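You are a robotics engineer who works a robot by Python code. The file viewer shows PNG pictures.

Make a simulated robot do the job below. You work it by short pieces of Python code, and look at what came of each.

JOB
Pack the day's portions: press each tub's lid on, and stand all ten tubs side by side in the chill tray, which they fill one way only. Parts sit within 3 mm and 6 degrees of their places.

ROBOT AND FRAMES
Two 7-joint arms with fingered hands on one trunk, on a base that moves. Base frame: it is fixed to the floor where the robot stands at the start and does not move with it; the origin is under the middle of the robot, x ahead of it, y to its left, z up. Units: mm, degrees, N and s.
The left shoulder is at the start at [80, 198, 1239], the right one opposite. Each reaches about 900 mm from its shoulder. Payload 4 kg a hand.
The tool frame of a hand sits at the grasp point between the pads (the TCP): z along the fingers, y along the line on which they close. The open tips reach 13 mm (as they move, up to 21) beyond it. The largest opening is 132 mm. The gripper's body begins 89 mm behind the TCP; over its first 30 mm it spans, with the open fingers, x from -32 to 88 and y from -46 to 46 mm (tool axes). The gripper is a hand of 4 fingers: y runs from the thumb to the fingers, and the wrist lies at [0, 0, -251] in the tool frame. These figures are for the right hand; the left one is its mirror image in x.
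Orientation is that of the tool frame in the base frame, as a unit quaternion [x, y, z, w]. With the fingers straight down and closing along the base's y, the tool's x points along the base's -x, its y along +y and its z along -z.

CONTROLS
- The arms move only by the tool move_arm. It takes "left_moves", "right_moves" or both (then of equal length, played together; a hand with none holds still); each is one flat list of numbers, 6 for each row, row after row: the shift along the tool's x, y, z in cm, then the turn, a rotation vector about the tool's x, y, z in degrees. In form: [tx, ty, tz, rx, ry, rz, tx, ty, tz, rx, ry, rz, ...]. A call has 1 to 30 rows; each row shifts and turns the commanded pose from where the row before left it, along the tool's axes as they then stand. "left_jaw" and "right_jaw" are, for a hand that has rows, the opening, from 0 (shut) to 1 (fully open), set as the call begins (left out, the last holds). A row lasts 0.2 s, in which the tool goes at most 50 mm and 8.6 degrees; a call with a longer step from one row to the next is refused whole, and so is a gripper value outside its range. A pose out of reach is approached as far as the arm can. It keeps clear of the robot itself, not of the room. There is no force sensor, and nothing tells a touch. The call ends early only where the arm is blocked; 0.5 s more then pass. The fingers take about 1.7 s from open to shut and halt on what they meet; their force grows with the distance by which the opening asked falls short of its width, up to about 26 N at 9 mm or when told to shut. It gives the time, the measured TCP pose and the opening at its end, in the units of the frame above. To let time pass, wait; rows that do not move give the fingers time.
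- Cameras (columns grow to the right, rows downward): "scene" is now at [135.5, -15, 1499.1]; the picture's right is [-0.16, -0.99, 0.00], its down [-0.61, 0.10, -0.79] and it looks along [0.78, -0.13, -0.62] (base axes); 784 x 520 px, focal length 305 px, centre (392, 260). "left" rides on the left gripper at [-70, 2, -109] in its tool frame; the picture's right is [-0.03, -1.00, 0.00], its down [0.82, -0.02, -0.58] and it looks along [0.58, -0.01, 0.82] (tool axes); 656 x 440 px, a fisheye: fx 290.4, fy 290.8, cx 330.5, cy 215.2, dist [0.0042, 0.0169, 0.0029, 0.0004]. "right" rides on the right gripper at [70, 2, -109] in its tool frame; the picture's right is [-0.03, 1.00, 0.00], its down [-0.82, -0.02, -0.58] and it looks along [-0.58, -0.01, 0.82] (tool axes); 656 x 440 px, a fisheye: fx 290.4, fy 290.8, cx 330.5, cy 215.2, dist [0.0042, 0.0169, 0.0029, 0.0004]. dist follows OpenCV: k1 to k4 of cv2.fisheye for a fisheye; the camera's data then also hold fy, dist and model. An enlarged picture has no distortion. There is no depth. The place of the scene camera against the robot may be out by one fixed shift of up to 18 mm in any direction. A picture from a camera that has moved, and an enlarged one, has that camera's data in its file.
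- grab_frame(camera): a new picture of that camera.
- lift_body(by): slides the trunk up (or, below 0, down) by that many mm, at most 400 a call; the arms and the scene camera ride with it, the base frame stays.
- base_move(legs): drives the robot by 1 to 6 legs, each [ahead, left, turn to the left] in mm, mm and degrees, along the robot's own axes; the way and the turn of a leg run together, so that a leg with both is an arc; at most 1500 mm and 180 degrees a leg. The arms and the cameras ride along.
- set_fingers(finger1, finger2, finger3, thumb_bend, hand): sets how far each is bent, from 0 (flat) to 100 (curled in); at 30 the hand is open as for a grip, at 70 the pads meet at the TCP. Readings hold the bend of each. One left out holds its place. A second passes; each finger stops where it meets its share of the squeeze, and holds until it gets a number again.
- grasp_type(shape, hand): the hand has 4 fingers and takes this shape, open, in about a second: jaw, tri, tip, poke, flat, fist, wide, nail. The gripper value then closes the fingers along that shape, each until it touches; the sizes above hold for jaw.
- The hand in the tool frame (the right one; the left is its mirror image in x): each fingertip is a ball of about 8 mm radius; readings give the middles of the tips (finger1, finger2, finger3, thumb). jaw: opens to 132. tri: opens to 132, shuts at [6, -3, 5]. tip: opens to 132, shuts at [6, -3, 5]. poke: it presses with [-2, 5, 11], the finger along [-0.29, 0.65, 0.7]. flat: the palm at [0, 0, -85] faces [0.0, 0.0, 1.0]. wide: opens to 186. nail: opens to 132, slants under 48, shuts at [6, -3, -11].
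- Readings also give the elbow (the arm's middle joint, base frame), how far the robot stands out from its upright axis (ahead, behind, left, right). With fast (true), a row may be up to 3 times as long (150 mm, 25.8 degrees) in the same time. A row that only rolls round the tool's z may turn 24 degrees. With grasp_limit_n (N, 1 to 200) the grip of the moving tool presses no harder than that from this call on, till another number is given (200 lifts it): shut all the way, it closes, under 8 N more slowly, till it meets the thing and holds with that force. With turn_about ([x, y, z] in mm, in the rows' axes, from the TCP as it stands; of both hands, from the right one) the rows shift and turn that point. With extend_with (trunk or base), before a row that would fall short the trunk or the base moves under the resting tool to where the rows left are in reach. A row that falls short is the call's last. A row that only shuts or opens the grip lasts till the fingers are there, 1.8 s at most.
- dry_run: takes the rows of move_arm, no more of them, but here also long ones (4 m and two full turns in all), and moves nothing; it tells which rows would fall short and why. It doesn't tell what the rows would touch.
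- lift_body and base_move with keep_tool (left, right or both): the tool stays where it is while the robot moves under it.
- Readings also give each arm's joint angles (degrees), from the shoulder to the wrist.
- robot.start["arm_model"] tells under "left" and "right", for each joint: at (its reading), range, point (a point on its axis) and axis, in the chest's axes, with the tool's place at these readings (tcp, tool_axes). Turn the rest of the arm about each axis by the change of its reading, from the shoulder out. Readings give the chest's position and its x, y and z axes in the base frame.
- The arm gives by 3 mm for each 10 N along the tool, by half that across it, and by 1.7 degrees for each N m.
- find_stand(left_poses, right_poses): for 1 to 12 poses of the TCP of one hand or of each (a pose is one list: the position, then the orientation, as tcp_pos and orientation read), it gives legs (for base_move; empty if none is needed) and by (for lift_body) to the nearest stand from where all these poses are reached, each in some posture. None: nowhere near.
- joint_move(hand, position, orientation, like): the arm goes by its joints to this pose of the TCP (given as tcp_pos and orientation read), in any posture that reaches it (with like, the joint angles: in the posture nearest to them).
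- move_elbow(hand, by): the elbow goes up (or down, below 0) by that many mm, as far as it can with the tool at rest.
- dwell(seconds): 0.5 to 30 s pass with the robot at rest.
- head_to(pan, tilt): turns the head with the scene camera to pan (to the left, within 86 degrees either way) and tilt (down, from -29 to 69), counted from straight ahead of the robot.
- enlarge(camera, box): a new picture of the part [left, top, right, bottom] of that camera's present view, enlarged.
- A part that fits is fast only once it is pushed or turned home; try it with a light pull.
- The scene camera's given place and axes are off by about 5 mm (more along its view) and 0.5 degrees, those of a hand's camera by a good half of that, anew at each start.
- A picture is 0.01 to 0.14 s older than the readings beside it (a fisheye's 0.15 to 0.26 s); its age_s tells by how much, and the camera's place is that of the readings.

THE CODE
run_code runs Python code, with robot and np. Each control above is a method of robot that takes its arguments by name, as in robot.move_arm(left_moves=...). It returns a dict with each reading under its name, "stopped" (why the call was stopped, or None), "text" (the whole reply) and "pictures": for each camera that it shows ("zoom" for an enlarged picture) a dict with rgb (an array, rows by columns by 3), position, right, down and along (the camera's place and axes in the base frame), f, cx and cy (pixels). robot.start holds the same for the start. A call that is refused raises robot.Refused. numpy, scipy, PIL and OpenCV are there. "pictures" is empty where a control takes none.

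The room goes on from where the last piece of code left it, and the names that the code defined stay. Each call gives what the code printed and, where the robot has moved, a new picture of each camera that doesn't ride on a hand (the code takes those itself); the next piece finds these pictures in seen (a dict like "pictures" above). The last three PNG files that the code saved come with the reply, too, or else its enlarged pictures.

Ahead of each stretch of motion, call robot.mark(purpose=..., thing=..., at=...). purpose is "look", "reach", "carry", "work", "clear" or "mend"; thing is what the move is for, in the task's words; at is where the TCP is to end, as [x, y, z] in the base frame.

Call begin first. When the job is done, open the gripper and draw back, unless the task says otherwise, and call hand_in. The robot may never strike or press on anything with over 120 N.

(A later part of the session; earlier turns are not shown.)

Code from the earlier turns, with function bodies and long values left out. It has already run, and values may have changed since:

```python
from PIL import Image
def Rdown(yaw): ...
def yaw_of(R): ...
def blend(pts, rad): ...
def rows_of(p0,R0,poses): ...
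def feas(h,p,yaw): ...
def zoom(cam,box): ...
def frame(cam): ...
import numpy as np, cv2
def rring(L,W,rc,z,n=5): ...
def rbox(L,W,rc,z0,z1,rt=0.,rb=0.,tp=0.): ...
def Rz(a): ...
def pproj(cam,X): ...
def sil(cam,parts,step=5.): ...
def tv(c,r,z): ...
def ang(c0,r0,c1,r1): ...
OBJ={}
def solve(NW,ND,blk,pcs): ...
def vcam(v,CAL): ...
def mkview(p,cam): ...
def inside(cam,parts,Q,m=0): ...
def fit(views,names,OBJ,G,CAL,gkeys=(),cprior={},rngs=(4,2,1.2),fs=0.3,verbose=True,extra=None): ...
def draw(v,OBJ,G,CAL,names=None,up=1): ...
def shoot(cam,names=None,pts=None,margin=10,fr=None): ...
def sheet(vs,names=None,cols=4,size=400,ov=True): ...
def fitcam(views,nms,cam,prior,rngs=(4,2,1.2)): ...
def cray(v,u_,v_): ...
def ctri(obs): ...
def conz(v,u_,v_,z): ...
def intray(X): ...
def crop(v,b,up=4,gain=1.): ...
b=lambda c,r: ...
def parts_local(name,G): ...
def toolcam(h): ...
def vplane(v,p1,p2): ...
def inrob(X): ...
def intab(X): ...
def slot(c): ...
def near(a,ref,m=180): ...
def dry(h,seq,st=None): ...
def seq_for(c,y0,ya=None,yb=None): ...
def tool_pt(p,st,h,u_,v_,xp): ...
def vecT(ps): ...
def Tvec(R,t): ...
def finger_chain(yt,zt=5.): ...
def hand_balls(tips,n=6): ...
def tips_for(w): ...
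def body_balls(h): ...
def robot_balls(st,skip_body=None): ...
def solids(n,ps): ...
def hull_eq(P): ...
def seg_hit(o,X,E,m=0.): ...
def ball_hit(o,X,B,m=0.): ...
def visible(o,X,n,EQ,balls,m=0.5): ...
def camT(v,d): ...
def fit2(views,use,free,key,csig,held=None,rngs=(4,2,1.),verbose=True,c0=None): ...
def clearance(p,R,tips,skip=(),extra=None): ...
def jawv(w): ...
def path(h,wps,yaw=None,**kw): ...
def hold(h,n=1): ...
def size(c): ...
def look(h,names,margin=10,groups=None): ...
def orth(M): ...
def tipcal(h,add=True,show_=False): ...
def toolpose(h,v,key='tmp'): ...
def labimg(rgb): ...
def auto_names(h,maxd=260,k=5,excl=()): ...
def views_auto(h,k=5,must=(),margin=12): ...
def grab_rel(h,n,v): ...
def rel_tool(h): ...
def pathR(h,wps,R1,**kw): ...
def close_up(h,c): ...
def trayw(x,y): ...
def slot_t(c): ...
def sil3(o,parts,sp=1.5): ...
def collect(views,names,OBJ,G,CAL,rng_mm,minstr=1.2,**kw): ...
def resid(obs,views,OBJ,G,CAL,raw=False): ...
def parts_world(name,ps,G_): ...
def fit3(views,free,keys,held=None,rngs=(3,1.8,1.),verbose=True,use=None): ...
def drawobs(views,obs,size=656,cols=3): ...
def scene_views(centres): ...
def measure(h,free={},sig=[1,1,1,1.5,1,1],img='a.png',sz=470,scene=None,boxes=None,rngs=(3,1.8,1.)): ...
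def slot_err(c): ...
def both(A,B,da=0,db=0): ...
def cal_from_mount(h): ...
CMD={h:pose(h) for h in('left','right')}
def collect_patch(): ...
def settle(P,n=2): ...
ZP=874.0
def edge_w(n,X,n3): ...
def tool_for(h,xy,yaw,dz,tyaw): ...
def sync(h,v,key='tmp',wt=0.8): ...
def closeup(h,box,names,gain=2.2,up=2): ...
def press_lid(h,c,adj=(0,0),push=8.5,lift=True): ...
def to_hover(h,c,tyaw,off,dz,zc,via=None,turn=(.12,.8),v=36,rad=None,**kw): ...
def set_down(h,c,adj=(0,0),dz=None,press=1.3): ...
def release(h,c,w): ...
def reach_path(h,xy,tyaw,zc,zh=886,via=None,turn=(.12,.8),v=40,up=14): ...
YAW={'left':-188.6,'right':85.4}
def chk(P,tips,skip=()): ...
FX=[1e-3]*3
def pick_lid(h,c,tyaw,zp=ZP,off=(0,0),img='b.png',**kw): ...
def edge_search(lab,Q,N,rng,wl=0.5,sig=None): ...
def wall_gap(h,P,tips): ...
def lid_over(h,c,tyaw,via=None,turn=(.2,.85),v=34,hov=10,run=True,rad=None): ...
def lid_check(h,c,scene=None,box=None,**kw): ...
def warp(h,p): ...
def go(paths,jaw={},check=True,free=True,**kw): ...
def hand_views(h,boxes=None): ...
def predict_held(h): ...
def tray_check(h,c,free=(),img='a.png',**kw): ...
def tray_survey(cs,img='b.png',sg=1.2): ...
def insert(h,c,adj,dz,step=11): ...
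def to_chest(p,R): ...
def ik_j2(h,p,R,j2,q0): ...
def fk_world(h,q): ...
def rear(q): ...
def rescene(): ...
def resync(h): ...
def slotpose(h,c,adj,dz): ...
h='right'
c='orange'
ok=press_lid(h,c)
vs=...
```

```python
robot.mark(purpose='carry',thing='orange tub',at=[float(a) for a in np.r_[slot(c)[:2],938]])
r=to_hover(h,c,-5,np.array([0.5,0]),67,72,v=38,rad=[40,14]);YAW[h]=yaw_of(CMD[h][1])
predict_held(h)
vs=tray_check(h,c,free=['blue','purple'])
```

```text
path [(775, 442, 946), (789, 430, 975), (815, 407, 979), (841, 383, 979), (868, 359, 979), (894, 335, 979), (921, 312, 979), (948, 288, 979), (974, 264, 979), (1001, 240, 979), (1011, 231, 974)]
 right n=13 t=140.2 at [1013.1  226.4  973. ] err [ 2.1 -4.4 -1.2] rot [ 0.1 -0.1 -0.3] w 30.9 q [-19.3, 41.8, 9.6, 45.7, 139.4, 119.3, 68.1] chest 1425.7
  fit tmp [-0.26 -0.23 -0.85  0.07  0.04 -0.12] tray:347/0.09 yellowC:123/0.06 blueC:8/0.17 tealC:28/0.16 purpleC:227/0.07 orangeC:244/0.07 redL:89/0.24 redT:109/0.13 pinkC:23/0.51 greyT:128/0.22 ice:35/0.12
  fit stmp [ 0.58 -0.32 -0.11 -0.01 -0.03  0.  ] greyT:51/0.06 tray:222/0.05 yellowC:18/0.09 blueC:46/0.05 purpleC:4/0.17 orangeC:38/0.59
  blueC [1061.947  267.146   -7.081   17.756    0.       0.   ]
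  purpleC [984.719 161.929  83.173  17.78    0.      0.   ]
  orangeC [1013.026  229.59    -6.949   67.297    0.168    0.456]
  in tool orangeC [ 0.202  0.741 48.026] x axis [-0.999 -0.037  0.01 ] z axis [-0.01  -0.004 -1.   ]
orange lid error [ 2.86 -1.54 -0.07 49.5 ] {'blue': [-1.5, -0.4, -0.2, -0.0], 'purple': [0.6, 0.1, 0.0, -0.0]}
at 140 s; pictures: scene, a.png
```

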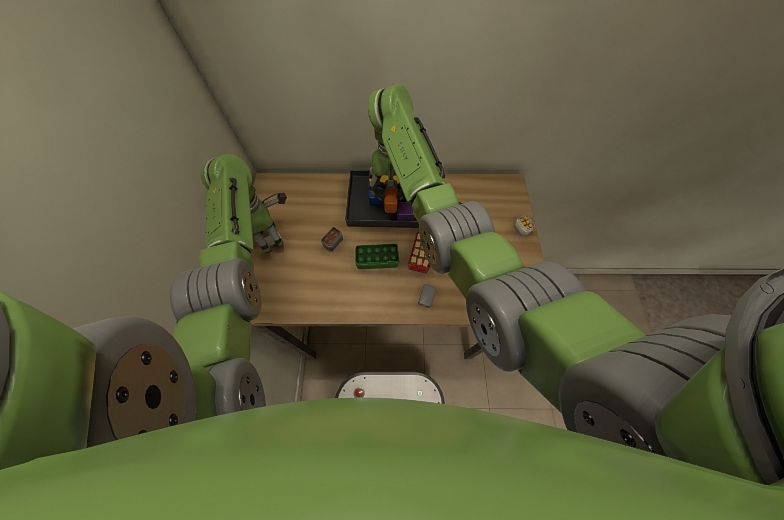

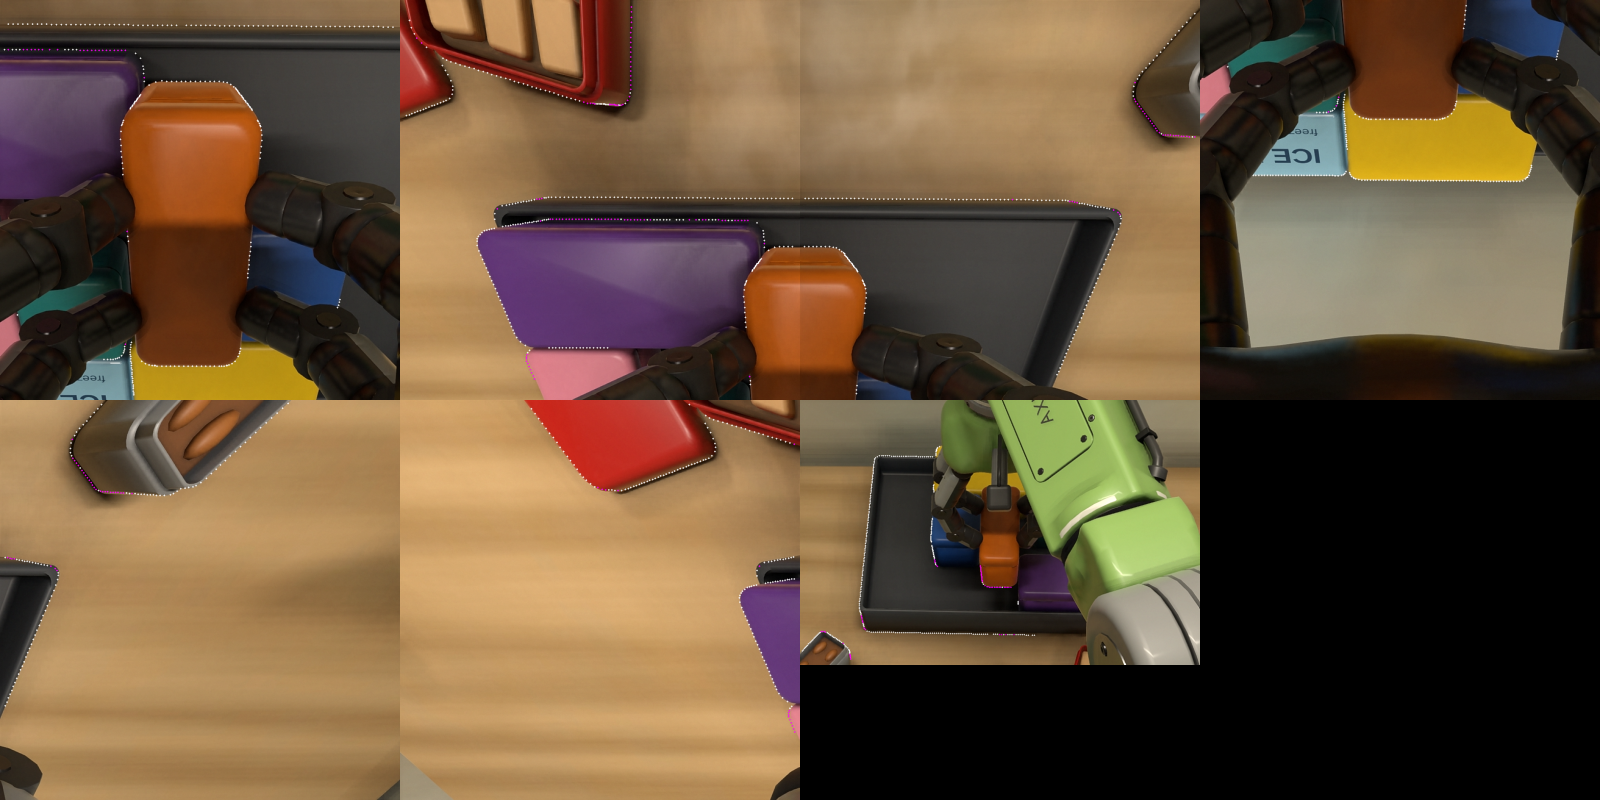

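```python
sync(h,vs[0])
r=insert(h,c,np.array([-.5,-.3]),31.5);print(r[h+'_fingertips'])
predict_held(h)
vs=tray_check(h,c,free=['blue','purple'])
```

```text
tool [1013.079  228.905  974.403] yaw -4.80 tilt [ 0.071 -0.116] | minus cmd [ 2.045 -1.852  0.16 ] -0.09 | minus read [-0.021  2.505  1.403]
 right n=8 t=142.5 at [1009.9  228.1  936.3] err [-0.  -2.4 -2.3] rot [ 0.   0.  -0.2] w 30.9 q [-19.5, 43.0, 5.2, 43.3, 143.7, 111.2, 72.7] chest 1425.7
[[18.1, 22.8, 4.1], [-18.5, 21.5, 3.4], [-18.0, -22.3, 3.9], [18.4, -21.0, 3.3]]
  fit tmp [ 0.49  0.03 -1.17 -0.26  0.18 -0.19] tray:356/0.19 yellowC:109/0.24 blueC:44/0.05 tealC:73/0.27 purpleC:125/0.05 orangeC:261/0.07 redT:98/0.13 greyT:76/0.34 ice:30/0.23 redL:65/0.24 pinkC:10/0.38
  fit stmp [ 0.12 -0.35 -0.23 -0.01 -0.   -0.  ] greyT:52/0.09 tray:214/0.06 yellowC:41/0.09 blueC:38/0.08 orangeC:31/0.13
  blueC [1062.097  267.136   -7.245   17.76     0.       0.   ]
  purpleC [984.563 161.89   83.11   17.775   0.      0.   ]
  orangeC [1009.559  231.121   -6.871   31.718    0.133    0.369]
  in tool orangeC [ 0.294  0.707 47.811] x axis [-0.999 -0.036  0.01 ] z axis [-0.01  -0.003 -1.   ]
orange lid error [-0.83 -0.42  0.01 13.92] {'blue': [-1.3, -0.4, -0.4, -0.0], 'purple': [0.4, 0.0, -0.0, -0.0]}
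at 143 s; pictures: scene, a.png
```

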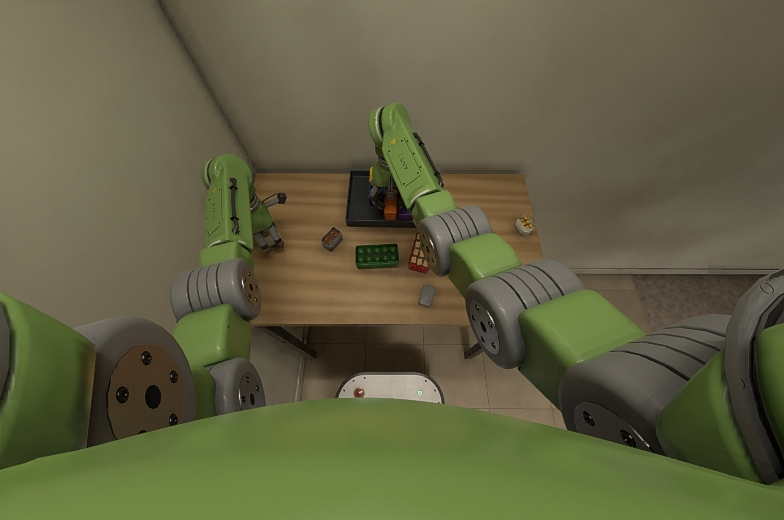

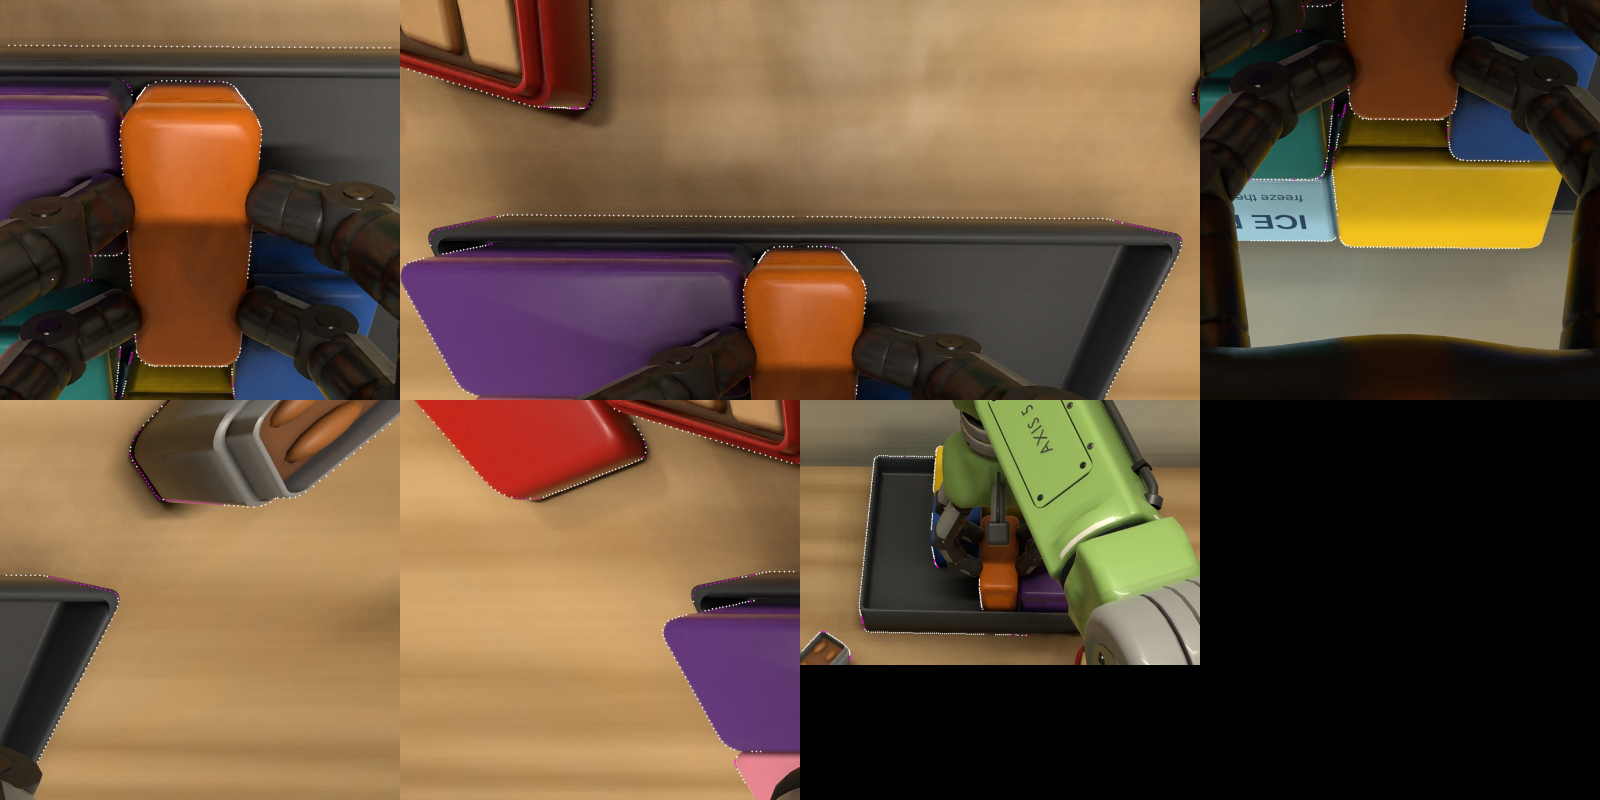

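```python
sync(h,vs[0])
release(h,c,42)
L=OBJ['greyL'];ty=near(L[2],-24,180)
P=reach_path(h,L[:2],ty,(955,925),zh=887,via=[[830,175,935]],up=14,turn=(.1,.8))
print([tuple(np.round(a).astype(int).tolist())+(round(yaw_of(b)),) for a,b in P],len(P));chk(P[2:],tips_for(46))
T=OBJ['greyT'];S_=slot('grey')
Q=[(P[-1][0],P[-1][1]),(np.r_[L[:2],874],Rdown(ty)),(np.r_[790,230,936],Rdown(-30)),(np.r_[T[:2],936],Rdown(T[2])),(np.r_[T[:2],897],Rdown(T[2])),(np.r_[T[:2],979],Rdown(T[2])),(np.r_[S_[:2],979],Rdown(-96.9)),(np.r_[S_[:2],938],Rdown(-96.9))]
print(robot.dry_run(right_moves=rows_of(*CMD[h],P+Q[1:]))['text'])
tray_survey(['orange','blue','purple'])
```

```text
tool [1009.639  230.487  938.609] yaw -4.80 tilt [-0.023 -0.037] | minus cmd [-0.274 -0.039  0.003] -0.07 | minus read [-0.261  2.387  2.309]
 right n=1 t=143.7 at [1009.9  228.1  936.7] err [ 0.3 -2.4 -1.9] rot [ 0.   0.  -0.1] w 44.5 q [-19.5, 43.0, 5.1, 43.2, 143.7, 111.3, 72.7] chest 1425.7
   [[18.5, 30.2, 5.3], [-18.1, 28.8, 5.3], [-17.8, -28.7, 5.1], [19.2, -29.3, 4.5]]
[(1010, 230, 944, -5), (1010, 230, 953, -5), (990, 224, 953, -5), (953, 213, 949, -7), (916, 202, 945, -11), (879, 190, 940, -14), (842, 180, 936, -18), (804, 171, 932, -21), (766, 163, 928, -24), (741, 159, 904, -24), (741, 159, 887, -24)] 11
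  near: []
every row is in reach
right fingertips at the last pose, as now bent (base frame): [[1060.0, 192.0, 932.0], [1055.0, 157.0, 932.0], [997.0, 164.0, 932.0], [1002.0, 201.0, 932.0]]
  fit stmp [ 0.03 -0.36 -0.07 -0.02 -0.   -0.01] greyT:51/0.09 tray:211/0.05 yellowC:38/0.12 blueC:25/0.13 orangeC:41/0.03
{'orange': [-1.4, -1.0, -0.3, -0.0], 'blue': [-1.4, -0.3, -0.6, -0.0], 'purple': [0.4, 0.0, -0.0, -0.0]}
at 144 s; pictures: scene, b.png
```

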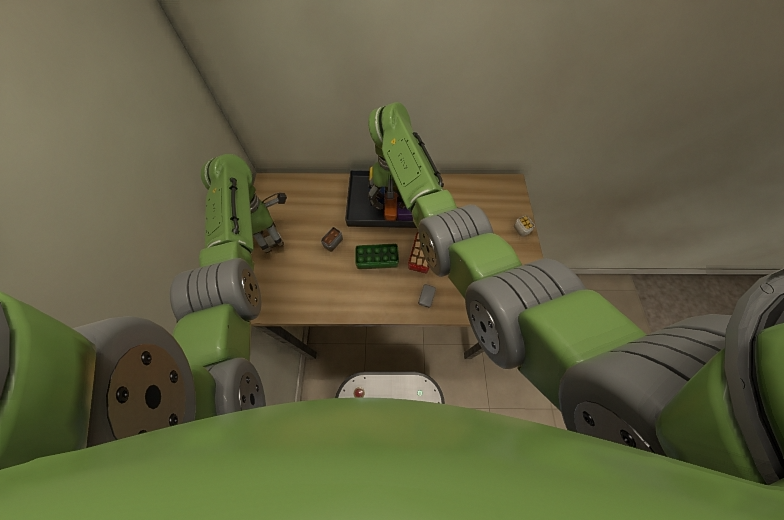

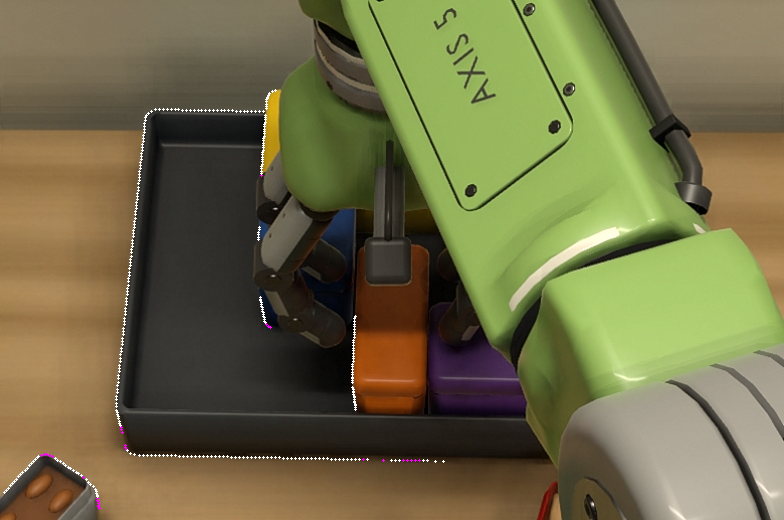

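```python
c='grey'
P=reach_path(h,L[:2],ty,(955,925),zh=889,via=[[830,175,935]],up=14,turn=(.1,.8))
robot.mark(purpose='reach',thing='grey lid',at=[float(L[0]),float(L[1]),874.])
r=go({h:settle(P)});YAW[h]=ty
vs,obs=measure(h,free={c+'L':[1.5,1.5,.5]+FX},scene=[OBJ[c+'L']],rngs=(4,2,1.1),sz=400);sync(h,vs[0])
tray_survey(['orange','blue','purple','teal','pink','yellow'])
```

```text
right n=13 t=147.2 at [740.3 158.6 888.7] err [-1.1 -0.3 -0.3] rot [ 0.   0.2 -0.4] w 44.5 q [-18.9, -19.1, 21.9, 101.0, 132.4, 131.0, 80.1] chest 1426.5
  fit tmp [-0.98 -2.44 -2.43 -0.14 -0.22  0.03] greyL:250/0.19 redT:122/0.07 redL:184/0.07 greenT:61/0.33 greenL:46/0.55
  fit stmp [ 0.02  0.08 -0.19 -0.02 -0.   -0.02] greenT:108/0.56 redT:34/0.26
  greyL [741.381 159.406 -24.168   0.     -0.     -0.   ]
  tool [738.169 161.211 889.641] yaw -24.59 tilt [0.012 0.218] | minus cmd [-3.233  2.343  0.641] -0.42 | minus read [-2.131  2.611  0.941]
  fit stmp [-0.16  0.07  0.2   0.01  0.01 -0.02] greyT:49/0.09 tray:306/0.05 ice:105/0.06 yellowC:131/0.07 blueC:136/0.09 pinkC:96/0.03 tealC:63/0.10 purpleC:93/0.03 orangeC:113/0.07
{'orange': [-1.4, -1.0, -0.4, 0.0], 'blue': [-1.2, -0.3, -0.2, -0.0], 'purple': [0.7, -0.5, -0.0, -0.0], 'teal': [-1.1, -0.8, -0.0, -0.0], 'pink': [-0.4, 0.3, 0.0, 0.0], 'yellow': [-1.1, 0.4, -0.2, 0.0]}
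at 147 s; pictures: scene, a.png, b.png
```

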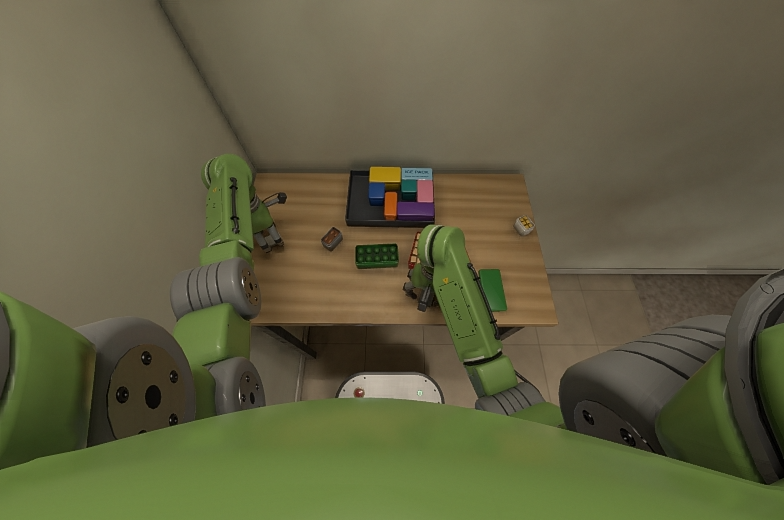

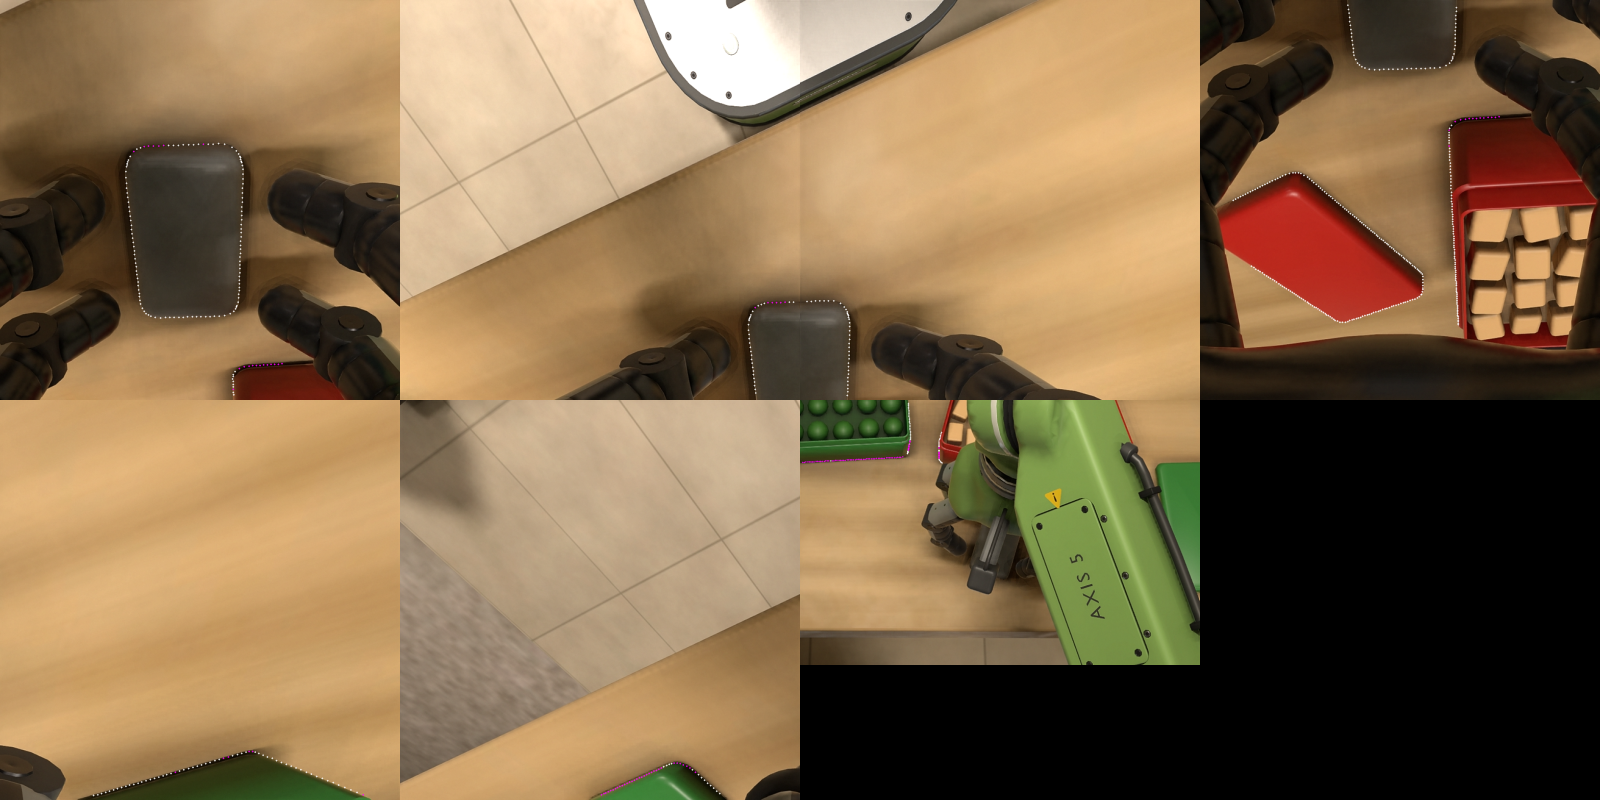

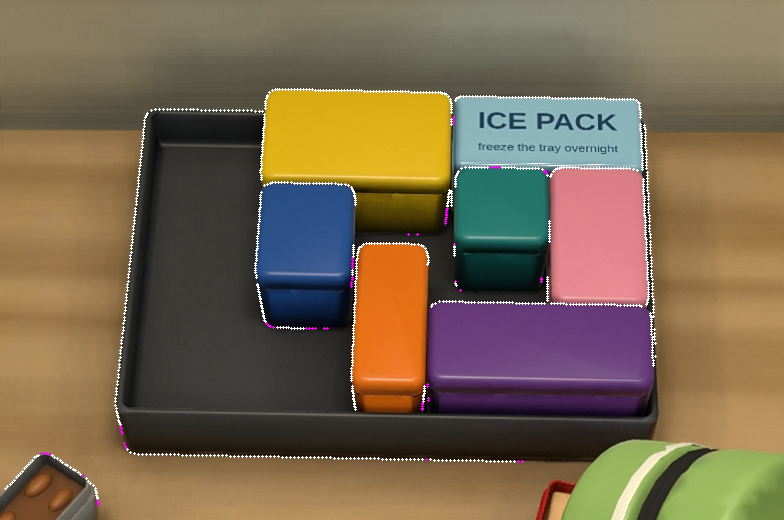

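```python
vs=pick_lid(h,c,-24.2,zp=873.6)
```

```text
right n=3 t=148.3 at [743.8 156.3 873.8] err [ 2.4 -3.1  0.2] rot [ 0.  -0.4  0.2] w 44.5 q [-18.3, -17.8, 19.6, 99.7, 135.4, 126.2, 82.0] chest 1427.2
 right n=2 t=149.6 at [744.  155.8 873.4] err [ 2.6 -3.6 -0.2] rot [-0.  -0.2  0. ] w 31.4 q [-18.3, -17.8, 19.6, 99.7, 135.3, 126.2, 82.1] chest 1427.1
   [[18.2, 22.6, 4.5], [-18.0, 22.1, 3.7], [-18.1, -21.8, 3.8], [19.1, -22.2, 4.6]]
  fit tmp [ 0.13 -1.18 -1.32 -0.13  0.12 -0.11] greyL:147/0.10 redT:102/0.41 redL:119/0.06 greenT:45/0.10 greenL:37/0.49
  greyL [741.42  158.883 -24.494   0.337  -0.001  -0.04 ]
  in tool greyL [ 2.38  -0.346 15.353] x axis [-1.    -0.009  0.005] z axis [-0.005  0.003 -1.   ]
   tool-cmd [ 2.255 -1.181  1.183]
at 150 s; pictures: scene, b.png
```

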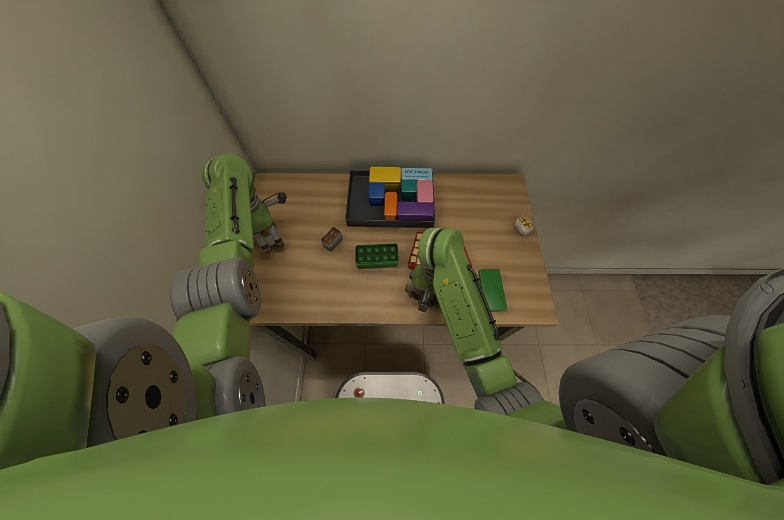

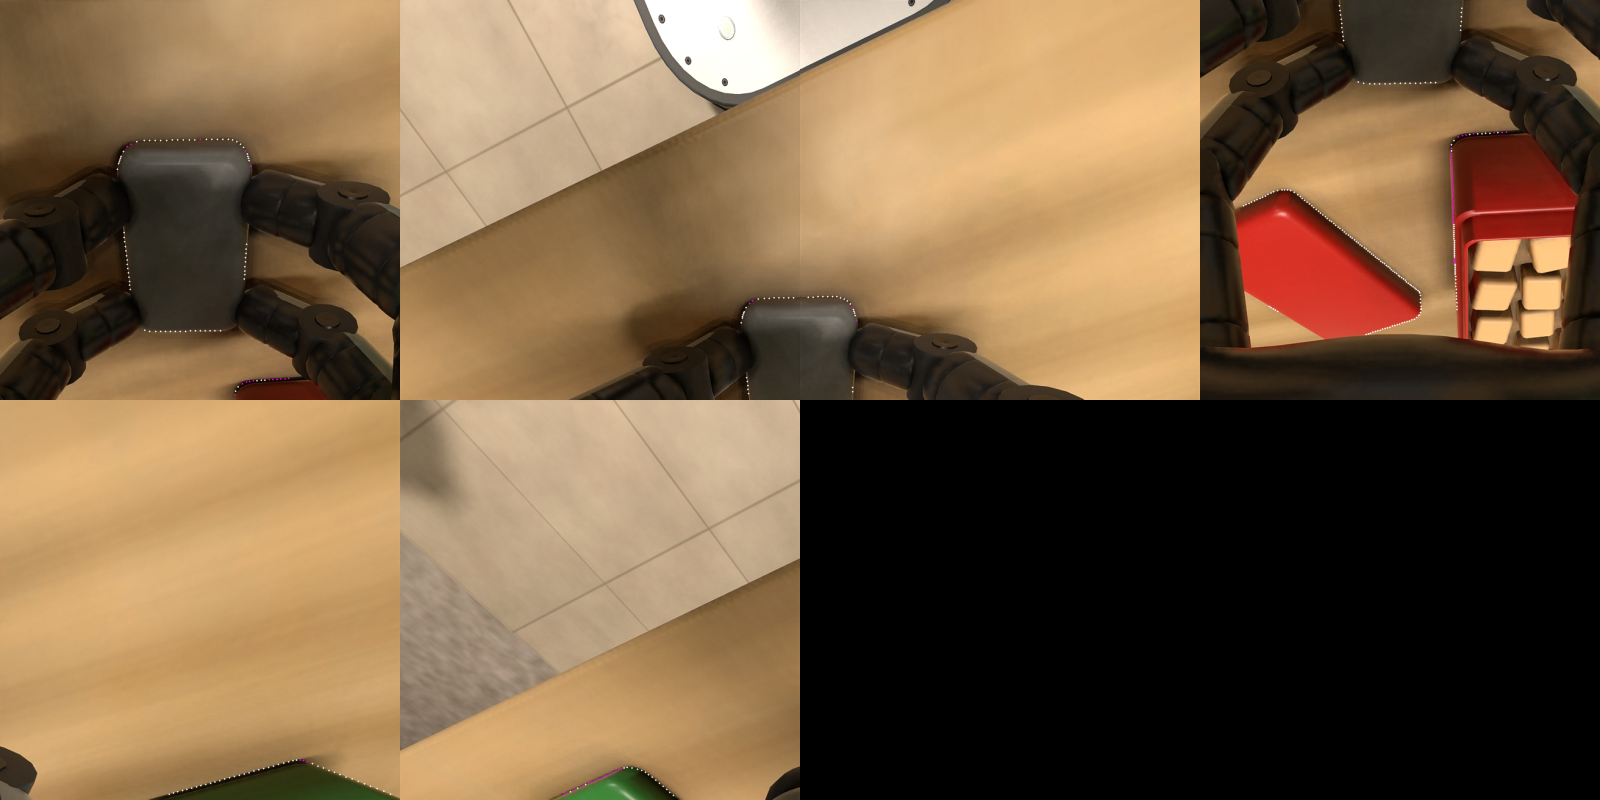

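```python
sync(h,vs[0])
lid_over(h,c,-41,v=36,rad=[30,9])
predict_held(h)
lid_check(h,c,scene=[OBJ[c+'T']],box=[230,70,430,270])
```

```text
tool [743.636 158.225 874.783] yaw -23.99 tilt [-0.034 -0.253] | minus cmd [ 2.255 -1.181  1.183] 0.18 | minus read [-0.364  2.425  1.383]
  near: []
  walls (np.float64(217.3), np.float64(225.8)) 12
 right n=14 t=152.6 at [931.9 403.7 922.3] err [ 0.4 -1.9 -4.2] rot [-0.2  0.2 -0. ] w 31.5 q [-38.9, 46.5, -1.4, 43.8, 145.3, 108.2, 129.3] chest 1425.9
   [[18.2, 22.6, 4.5], [-18.0, 22.1, 3.7], [-18.1, -21.8, 3.8], [19.1, -22.2, 4.6]]
  fit tmp [ 0.67 -2.53 -1.57 -0.19  0.1  -0.16] greyL:132/0.06 greyT:122/0.25 tray:82/0.15 greenT:166/0.05 whiteL:50/0.10 yellowC:35/0.07 blueC:46/0.21 orangeC:30/0.41
  fit stmp [-0.05 -0.03 -0.02 -0.01 -0.03  0.01] greyL:30/0.06 greyT:22/0.08
  greyT [929.317 407.044 -41.339  -0.      0.      0.   ]
  greyL [929.209 409.074 -41.369  50.312  -0.249   0.506]
  in tool greyL [ 2.497  0.168 14.809] x axis [-1.    -0.013  0.003] z axis [-0.003  0.003 -1.   ]
  tool [931.061 407.387 924.199] yaw -40.65 tilt [-0.191  0.202] | minus cmd [-0.416  1.831 -2.332] 0.18 | minus read [-0.839  3.687  1.899]
lid-tub [-0.108  2.03 ] -0.029564518569429765
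at 153 s; pictures: scene, a.png, b.png
```

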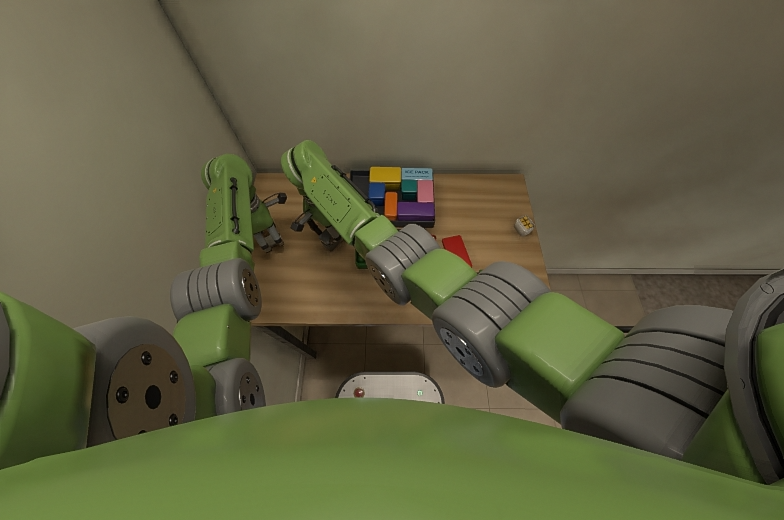

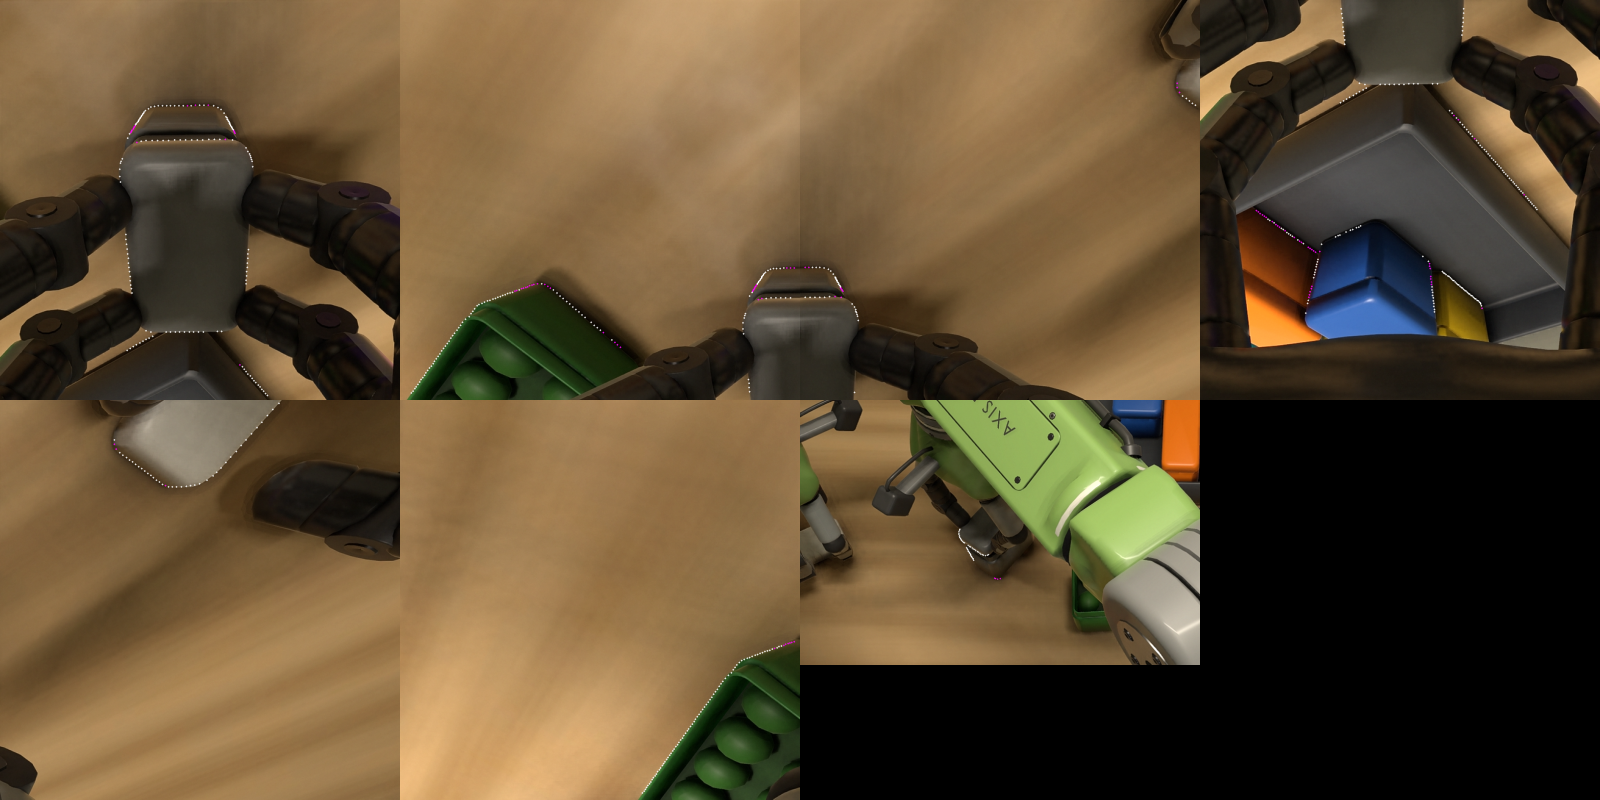

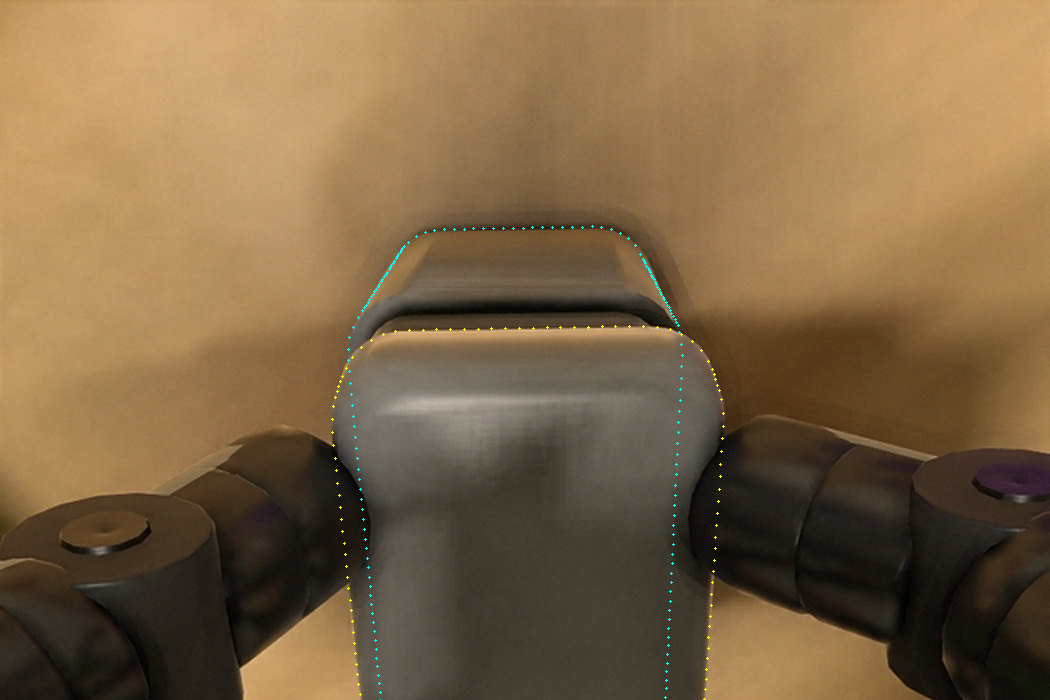

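```python
ok=press_lid(h,c)
if ok:
    close_up(h,c)
    vs,obs=measure(h,rngs=(4,2,1.1),sz=400,scene=[OBJ[c+'C']]);sync(h,vs[0])
    Image.fromarray(closeup(h,[230,70,430,270],[c+'C'],gain=1.8,up=1.6)[:700]).save('b.png')
```

```text
right n=5 t=154.0 at [932.8 403.2 907. ] err [ 1.7 -2.1  0.2] rot [ 0.2 -0.2 -0.3] w 31.6 q [-38.6, 47.6, -3.4, 41.5, 147.9, 102.9, 131.6] chest 1426.4
  short of seat by 2.1 [[18.2, 22.6, 4.5], [-18.0, 22.1, 3.7], [-18.1, -21.8, 3.8], [19.1, -22.2, 4.6]]
 right n=3 t=154.7 at [934.4 403.  905.9] err [ 3.3 -2.3  6.6] rot [ 0.4 -0.4 -0.2] w 32.0 q [-38.6, 49.2, -4.4, 39.5, 148.9, 100.8, 132.5] chest 1427.0
  pressed, gave by 8.5 [[18.2, 22.6, 4.5], [-18.0, 22.1, 3.7], [-18.1, -21.8, 3.8], [19.1, -22.2, 4.6]]
 right n=5 t=156.8 at [931.4 400.4 925.7] err [ 0.3 -4.9 -1.1] rot [ 0.1 -0.1 -0.1] w 32.0 q [-38.6, 44.4, -0.1, 46.2, 144.7, 109.6, 128.3] chest 1426.6
[[18.2, 22.6, 4.5], [-18.0, 22.1, 3.7], [-18.1, -21.8, 3.8], [19.1, -22.2, 4.6]]
  fit tmp [ 0.46 -2.56 -1.72 -0.18  0.25 -0.05] tray:70/0.15 greyC:230/0.10 greenT:172/0.02 whiteL:48/0.28 yellowC:43/0.09 blueC:72/0.23 orangeC:34/0.42
  fit stmp [ 0.04  0.39  0.06 -0.12  0.01 -0.05] whiteL:7/0.14 greyC:30/0.15
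  greyC [929.455 406.411 -41.378  20.003   0.191   0.334]
  in tool greyC [ 3.019 -0.086 47.705] x axis [-1.    -0.013  0.008] z axis [-0.008  0.007 -1.   ]
  tool [931.594 404.351 926.79 ] yaw -40.65 tilt [ 0.092 -0.168] | minus cmd [ 0.512 -0.941  0.003] -0.04 | minus read [0.194 3.951 1.09 ]
at 157 s; pictures: scene, a.png, b.png
```

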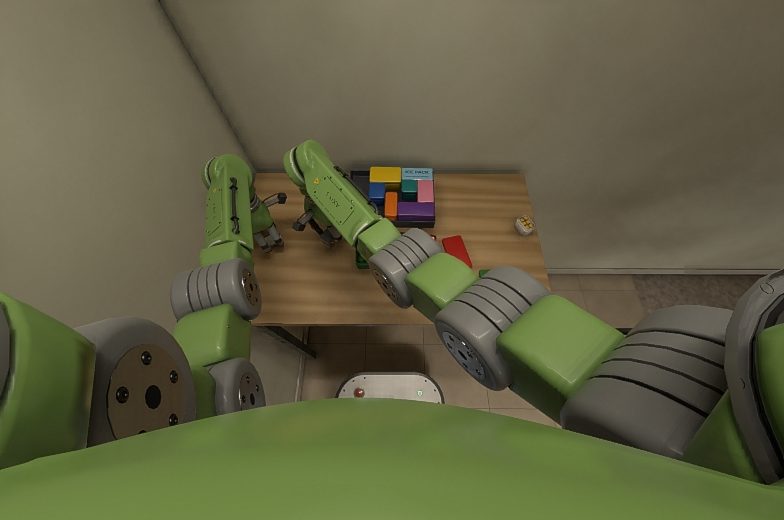

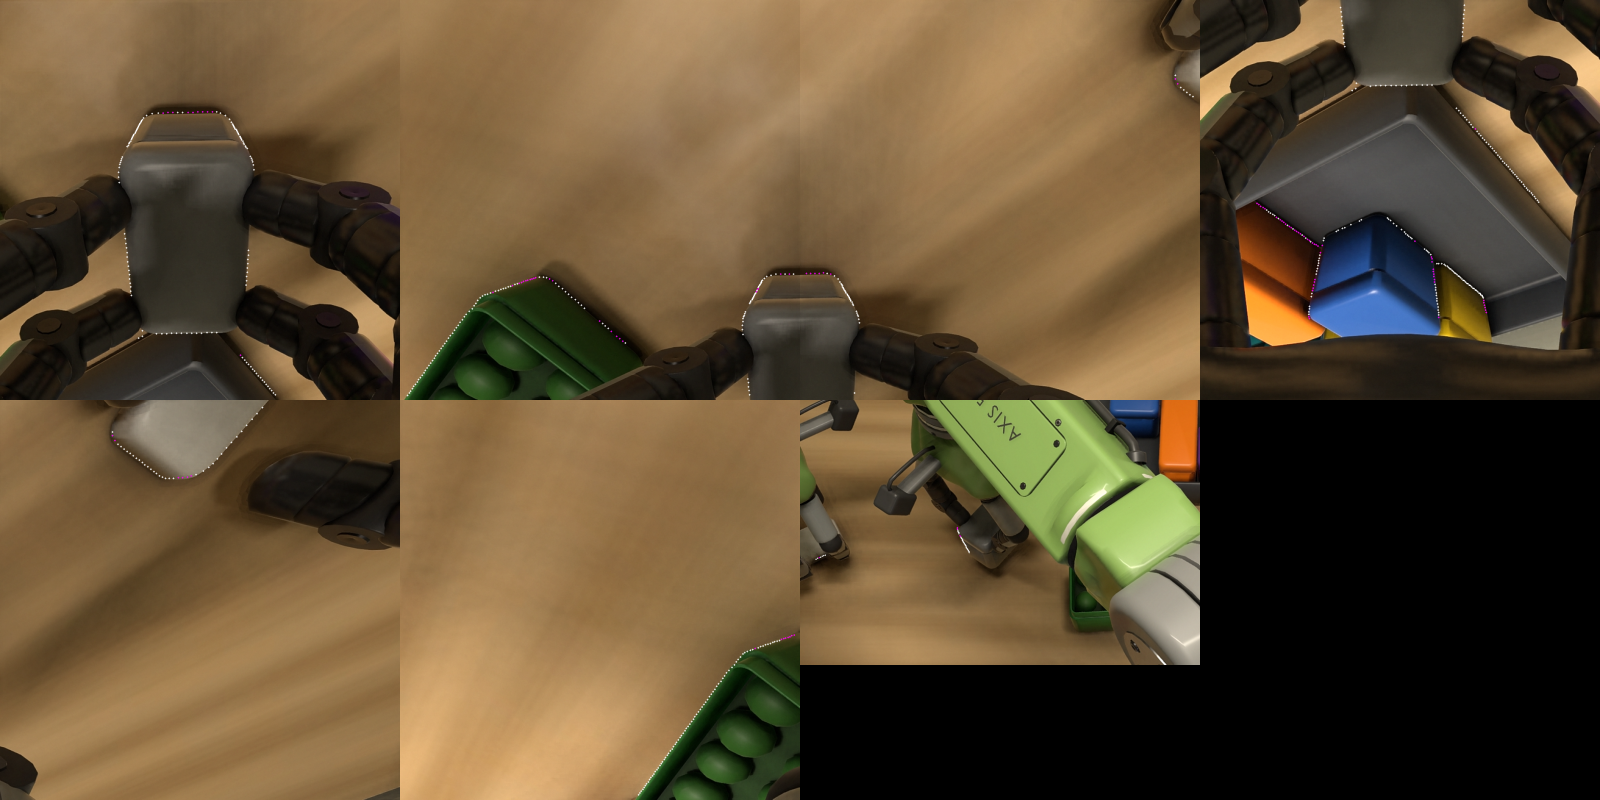

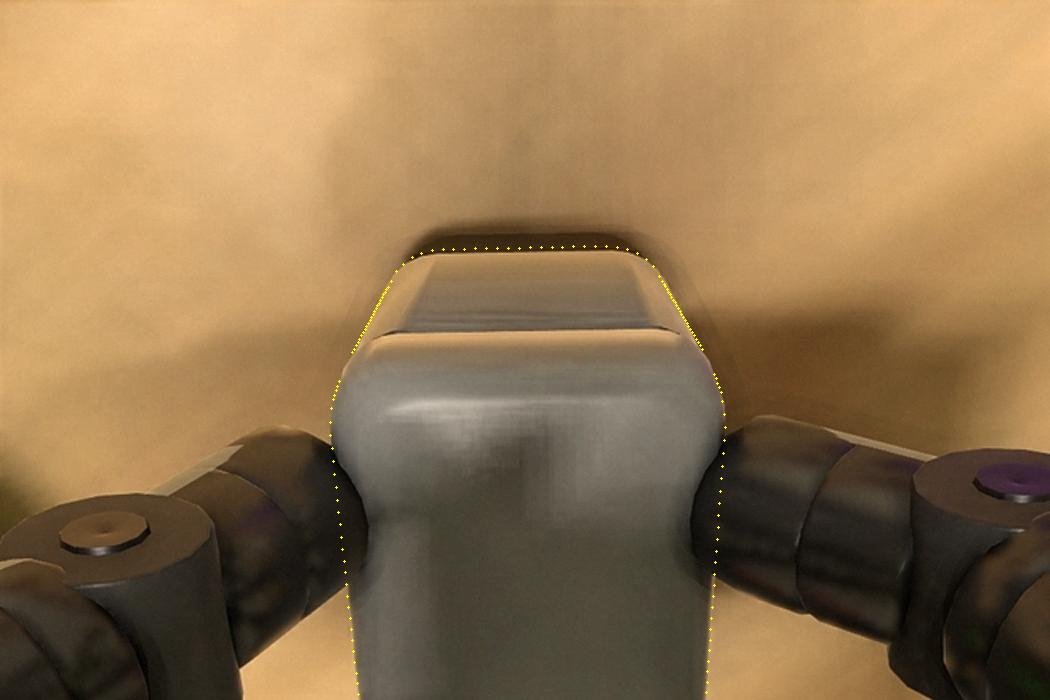

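```python
robot.mark(purpose='carry',thing='grey tub',at=[float(a) for a in np.r_[slot(c)[:2],938]])
r=to_hover(h,c,-96,np.array([-.2,-.3]),67,73,v=36,rad=[34,14],turn=(.25,.88));YAW[h]=yaw_of(CMD[h][1])
predict_held(h)
vs=tray_check(h,c,free=['teal','purple','pink','orange'])
```

```text
path [(932, 404, 945), (937, 392, 975), (948, 366, 980), (957, 344, 980), (966, 323, 980), (975, 302, 980), (984, 280, 980), (993, 259, 980), (1003, 238, 980), (1012, 216, 980), (1023, 189, 980), (1028, 178, 974)]
 right n=14 t=159.9 at [1026.4  172.9  972.2] err [-1.7 -4.9 -1.6] rot [-0.2  0.2 -0.2] w 32.0 q [-13.9, 46.0, 2.1, 48.8, 139.2, 119.5, 153.8] chest 1427.0
  fit tmp [-0.1  -0.84 -3.48  0.01  0.44  0.  ] redL:8/0.77 yellowC:216/0.05 pinkC:48/0.02 tealC:69/0.20 purpleC:56/0.07 orangeC:155/0.07 greyC:189/0.07 greenT:245/0.29 redT:210/0.23 tray:20/0.74 blueC:45/0.10 ice:41/0.09 whiteT:82/0.32
  fit stmp [-0.51 -0.25 -0.23 -0.01  0.04 -0.04] redT:24/0.22 tray:249/0.04 yellowC:94/0.05 blueC:107/0.08 purpleC:23/0.33 orangeC:110/0.08 greyC:37/0.27
  tealC [1070.664  169.337   -6.978   17.786    0.       0.   ]
  purpleC [985.151 161.808  83.113  17.729  -0.      0.   ]
  pinkC [1045.918  124.941  173.055   17.803   -0.      -0.   ]
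  orangeC [1009.429  230.453   -7.167   17.778    0.       0.   ]
  greyC [1028.186  179.426  -96.784   68.116    0.448    0.152]
  in tool greyC [ 2.853 -0.148 47.892] x axis [-1.    -0.014  0.01 ] z axis [-0.01   0.008 -1.   ]
grey lid error [-0.3  -1.66  0.09 50.32] {'teal': [0.9, -0.3, -0.1, -0.0], 'purple': [1.0, 0.0, -0.0, -0.1], 'pink': [-0.4, 0.7, -0.1, 0.0], 'orange': [-1.1, -1.0, -0.3, -0.0]}
at 160 s; pictures: scene, a.png
```

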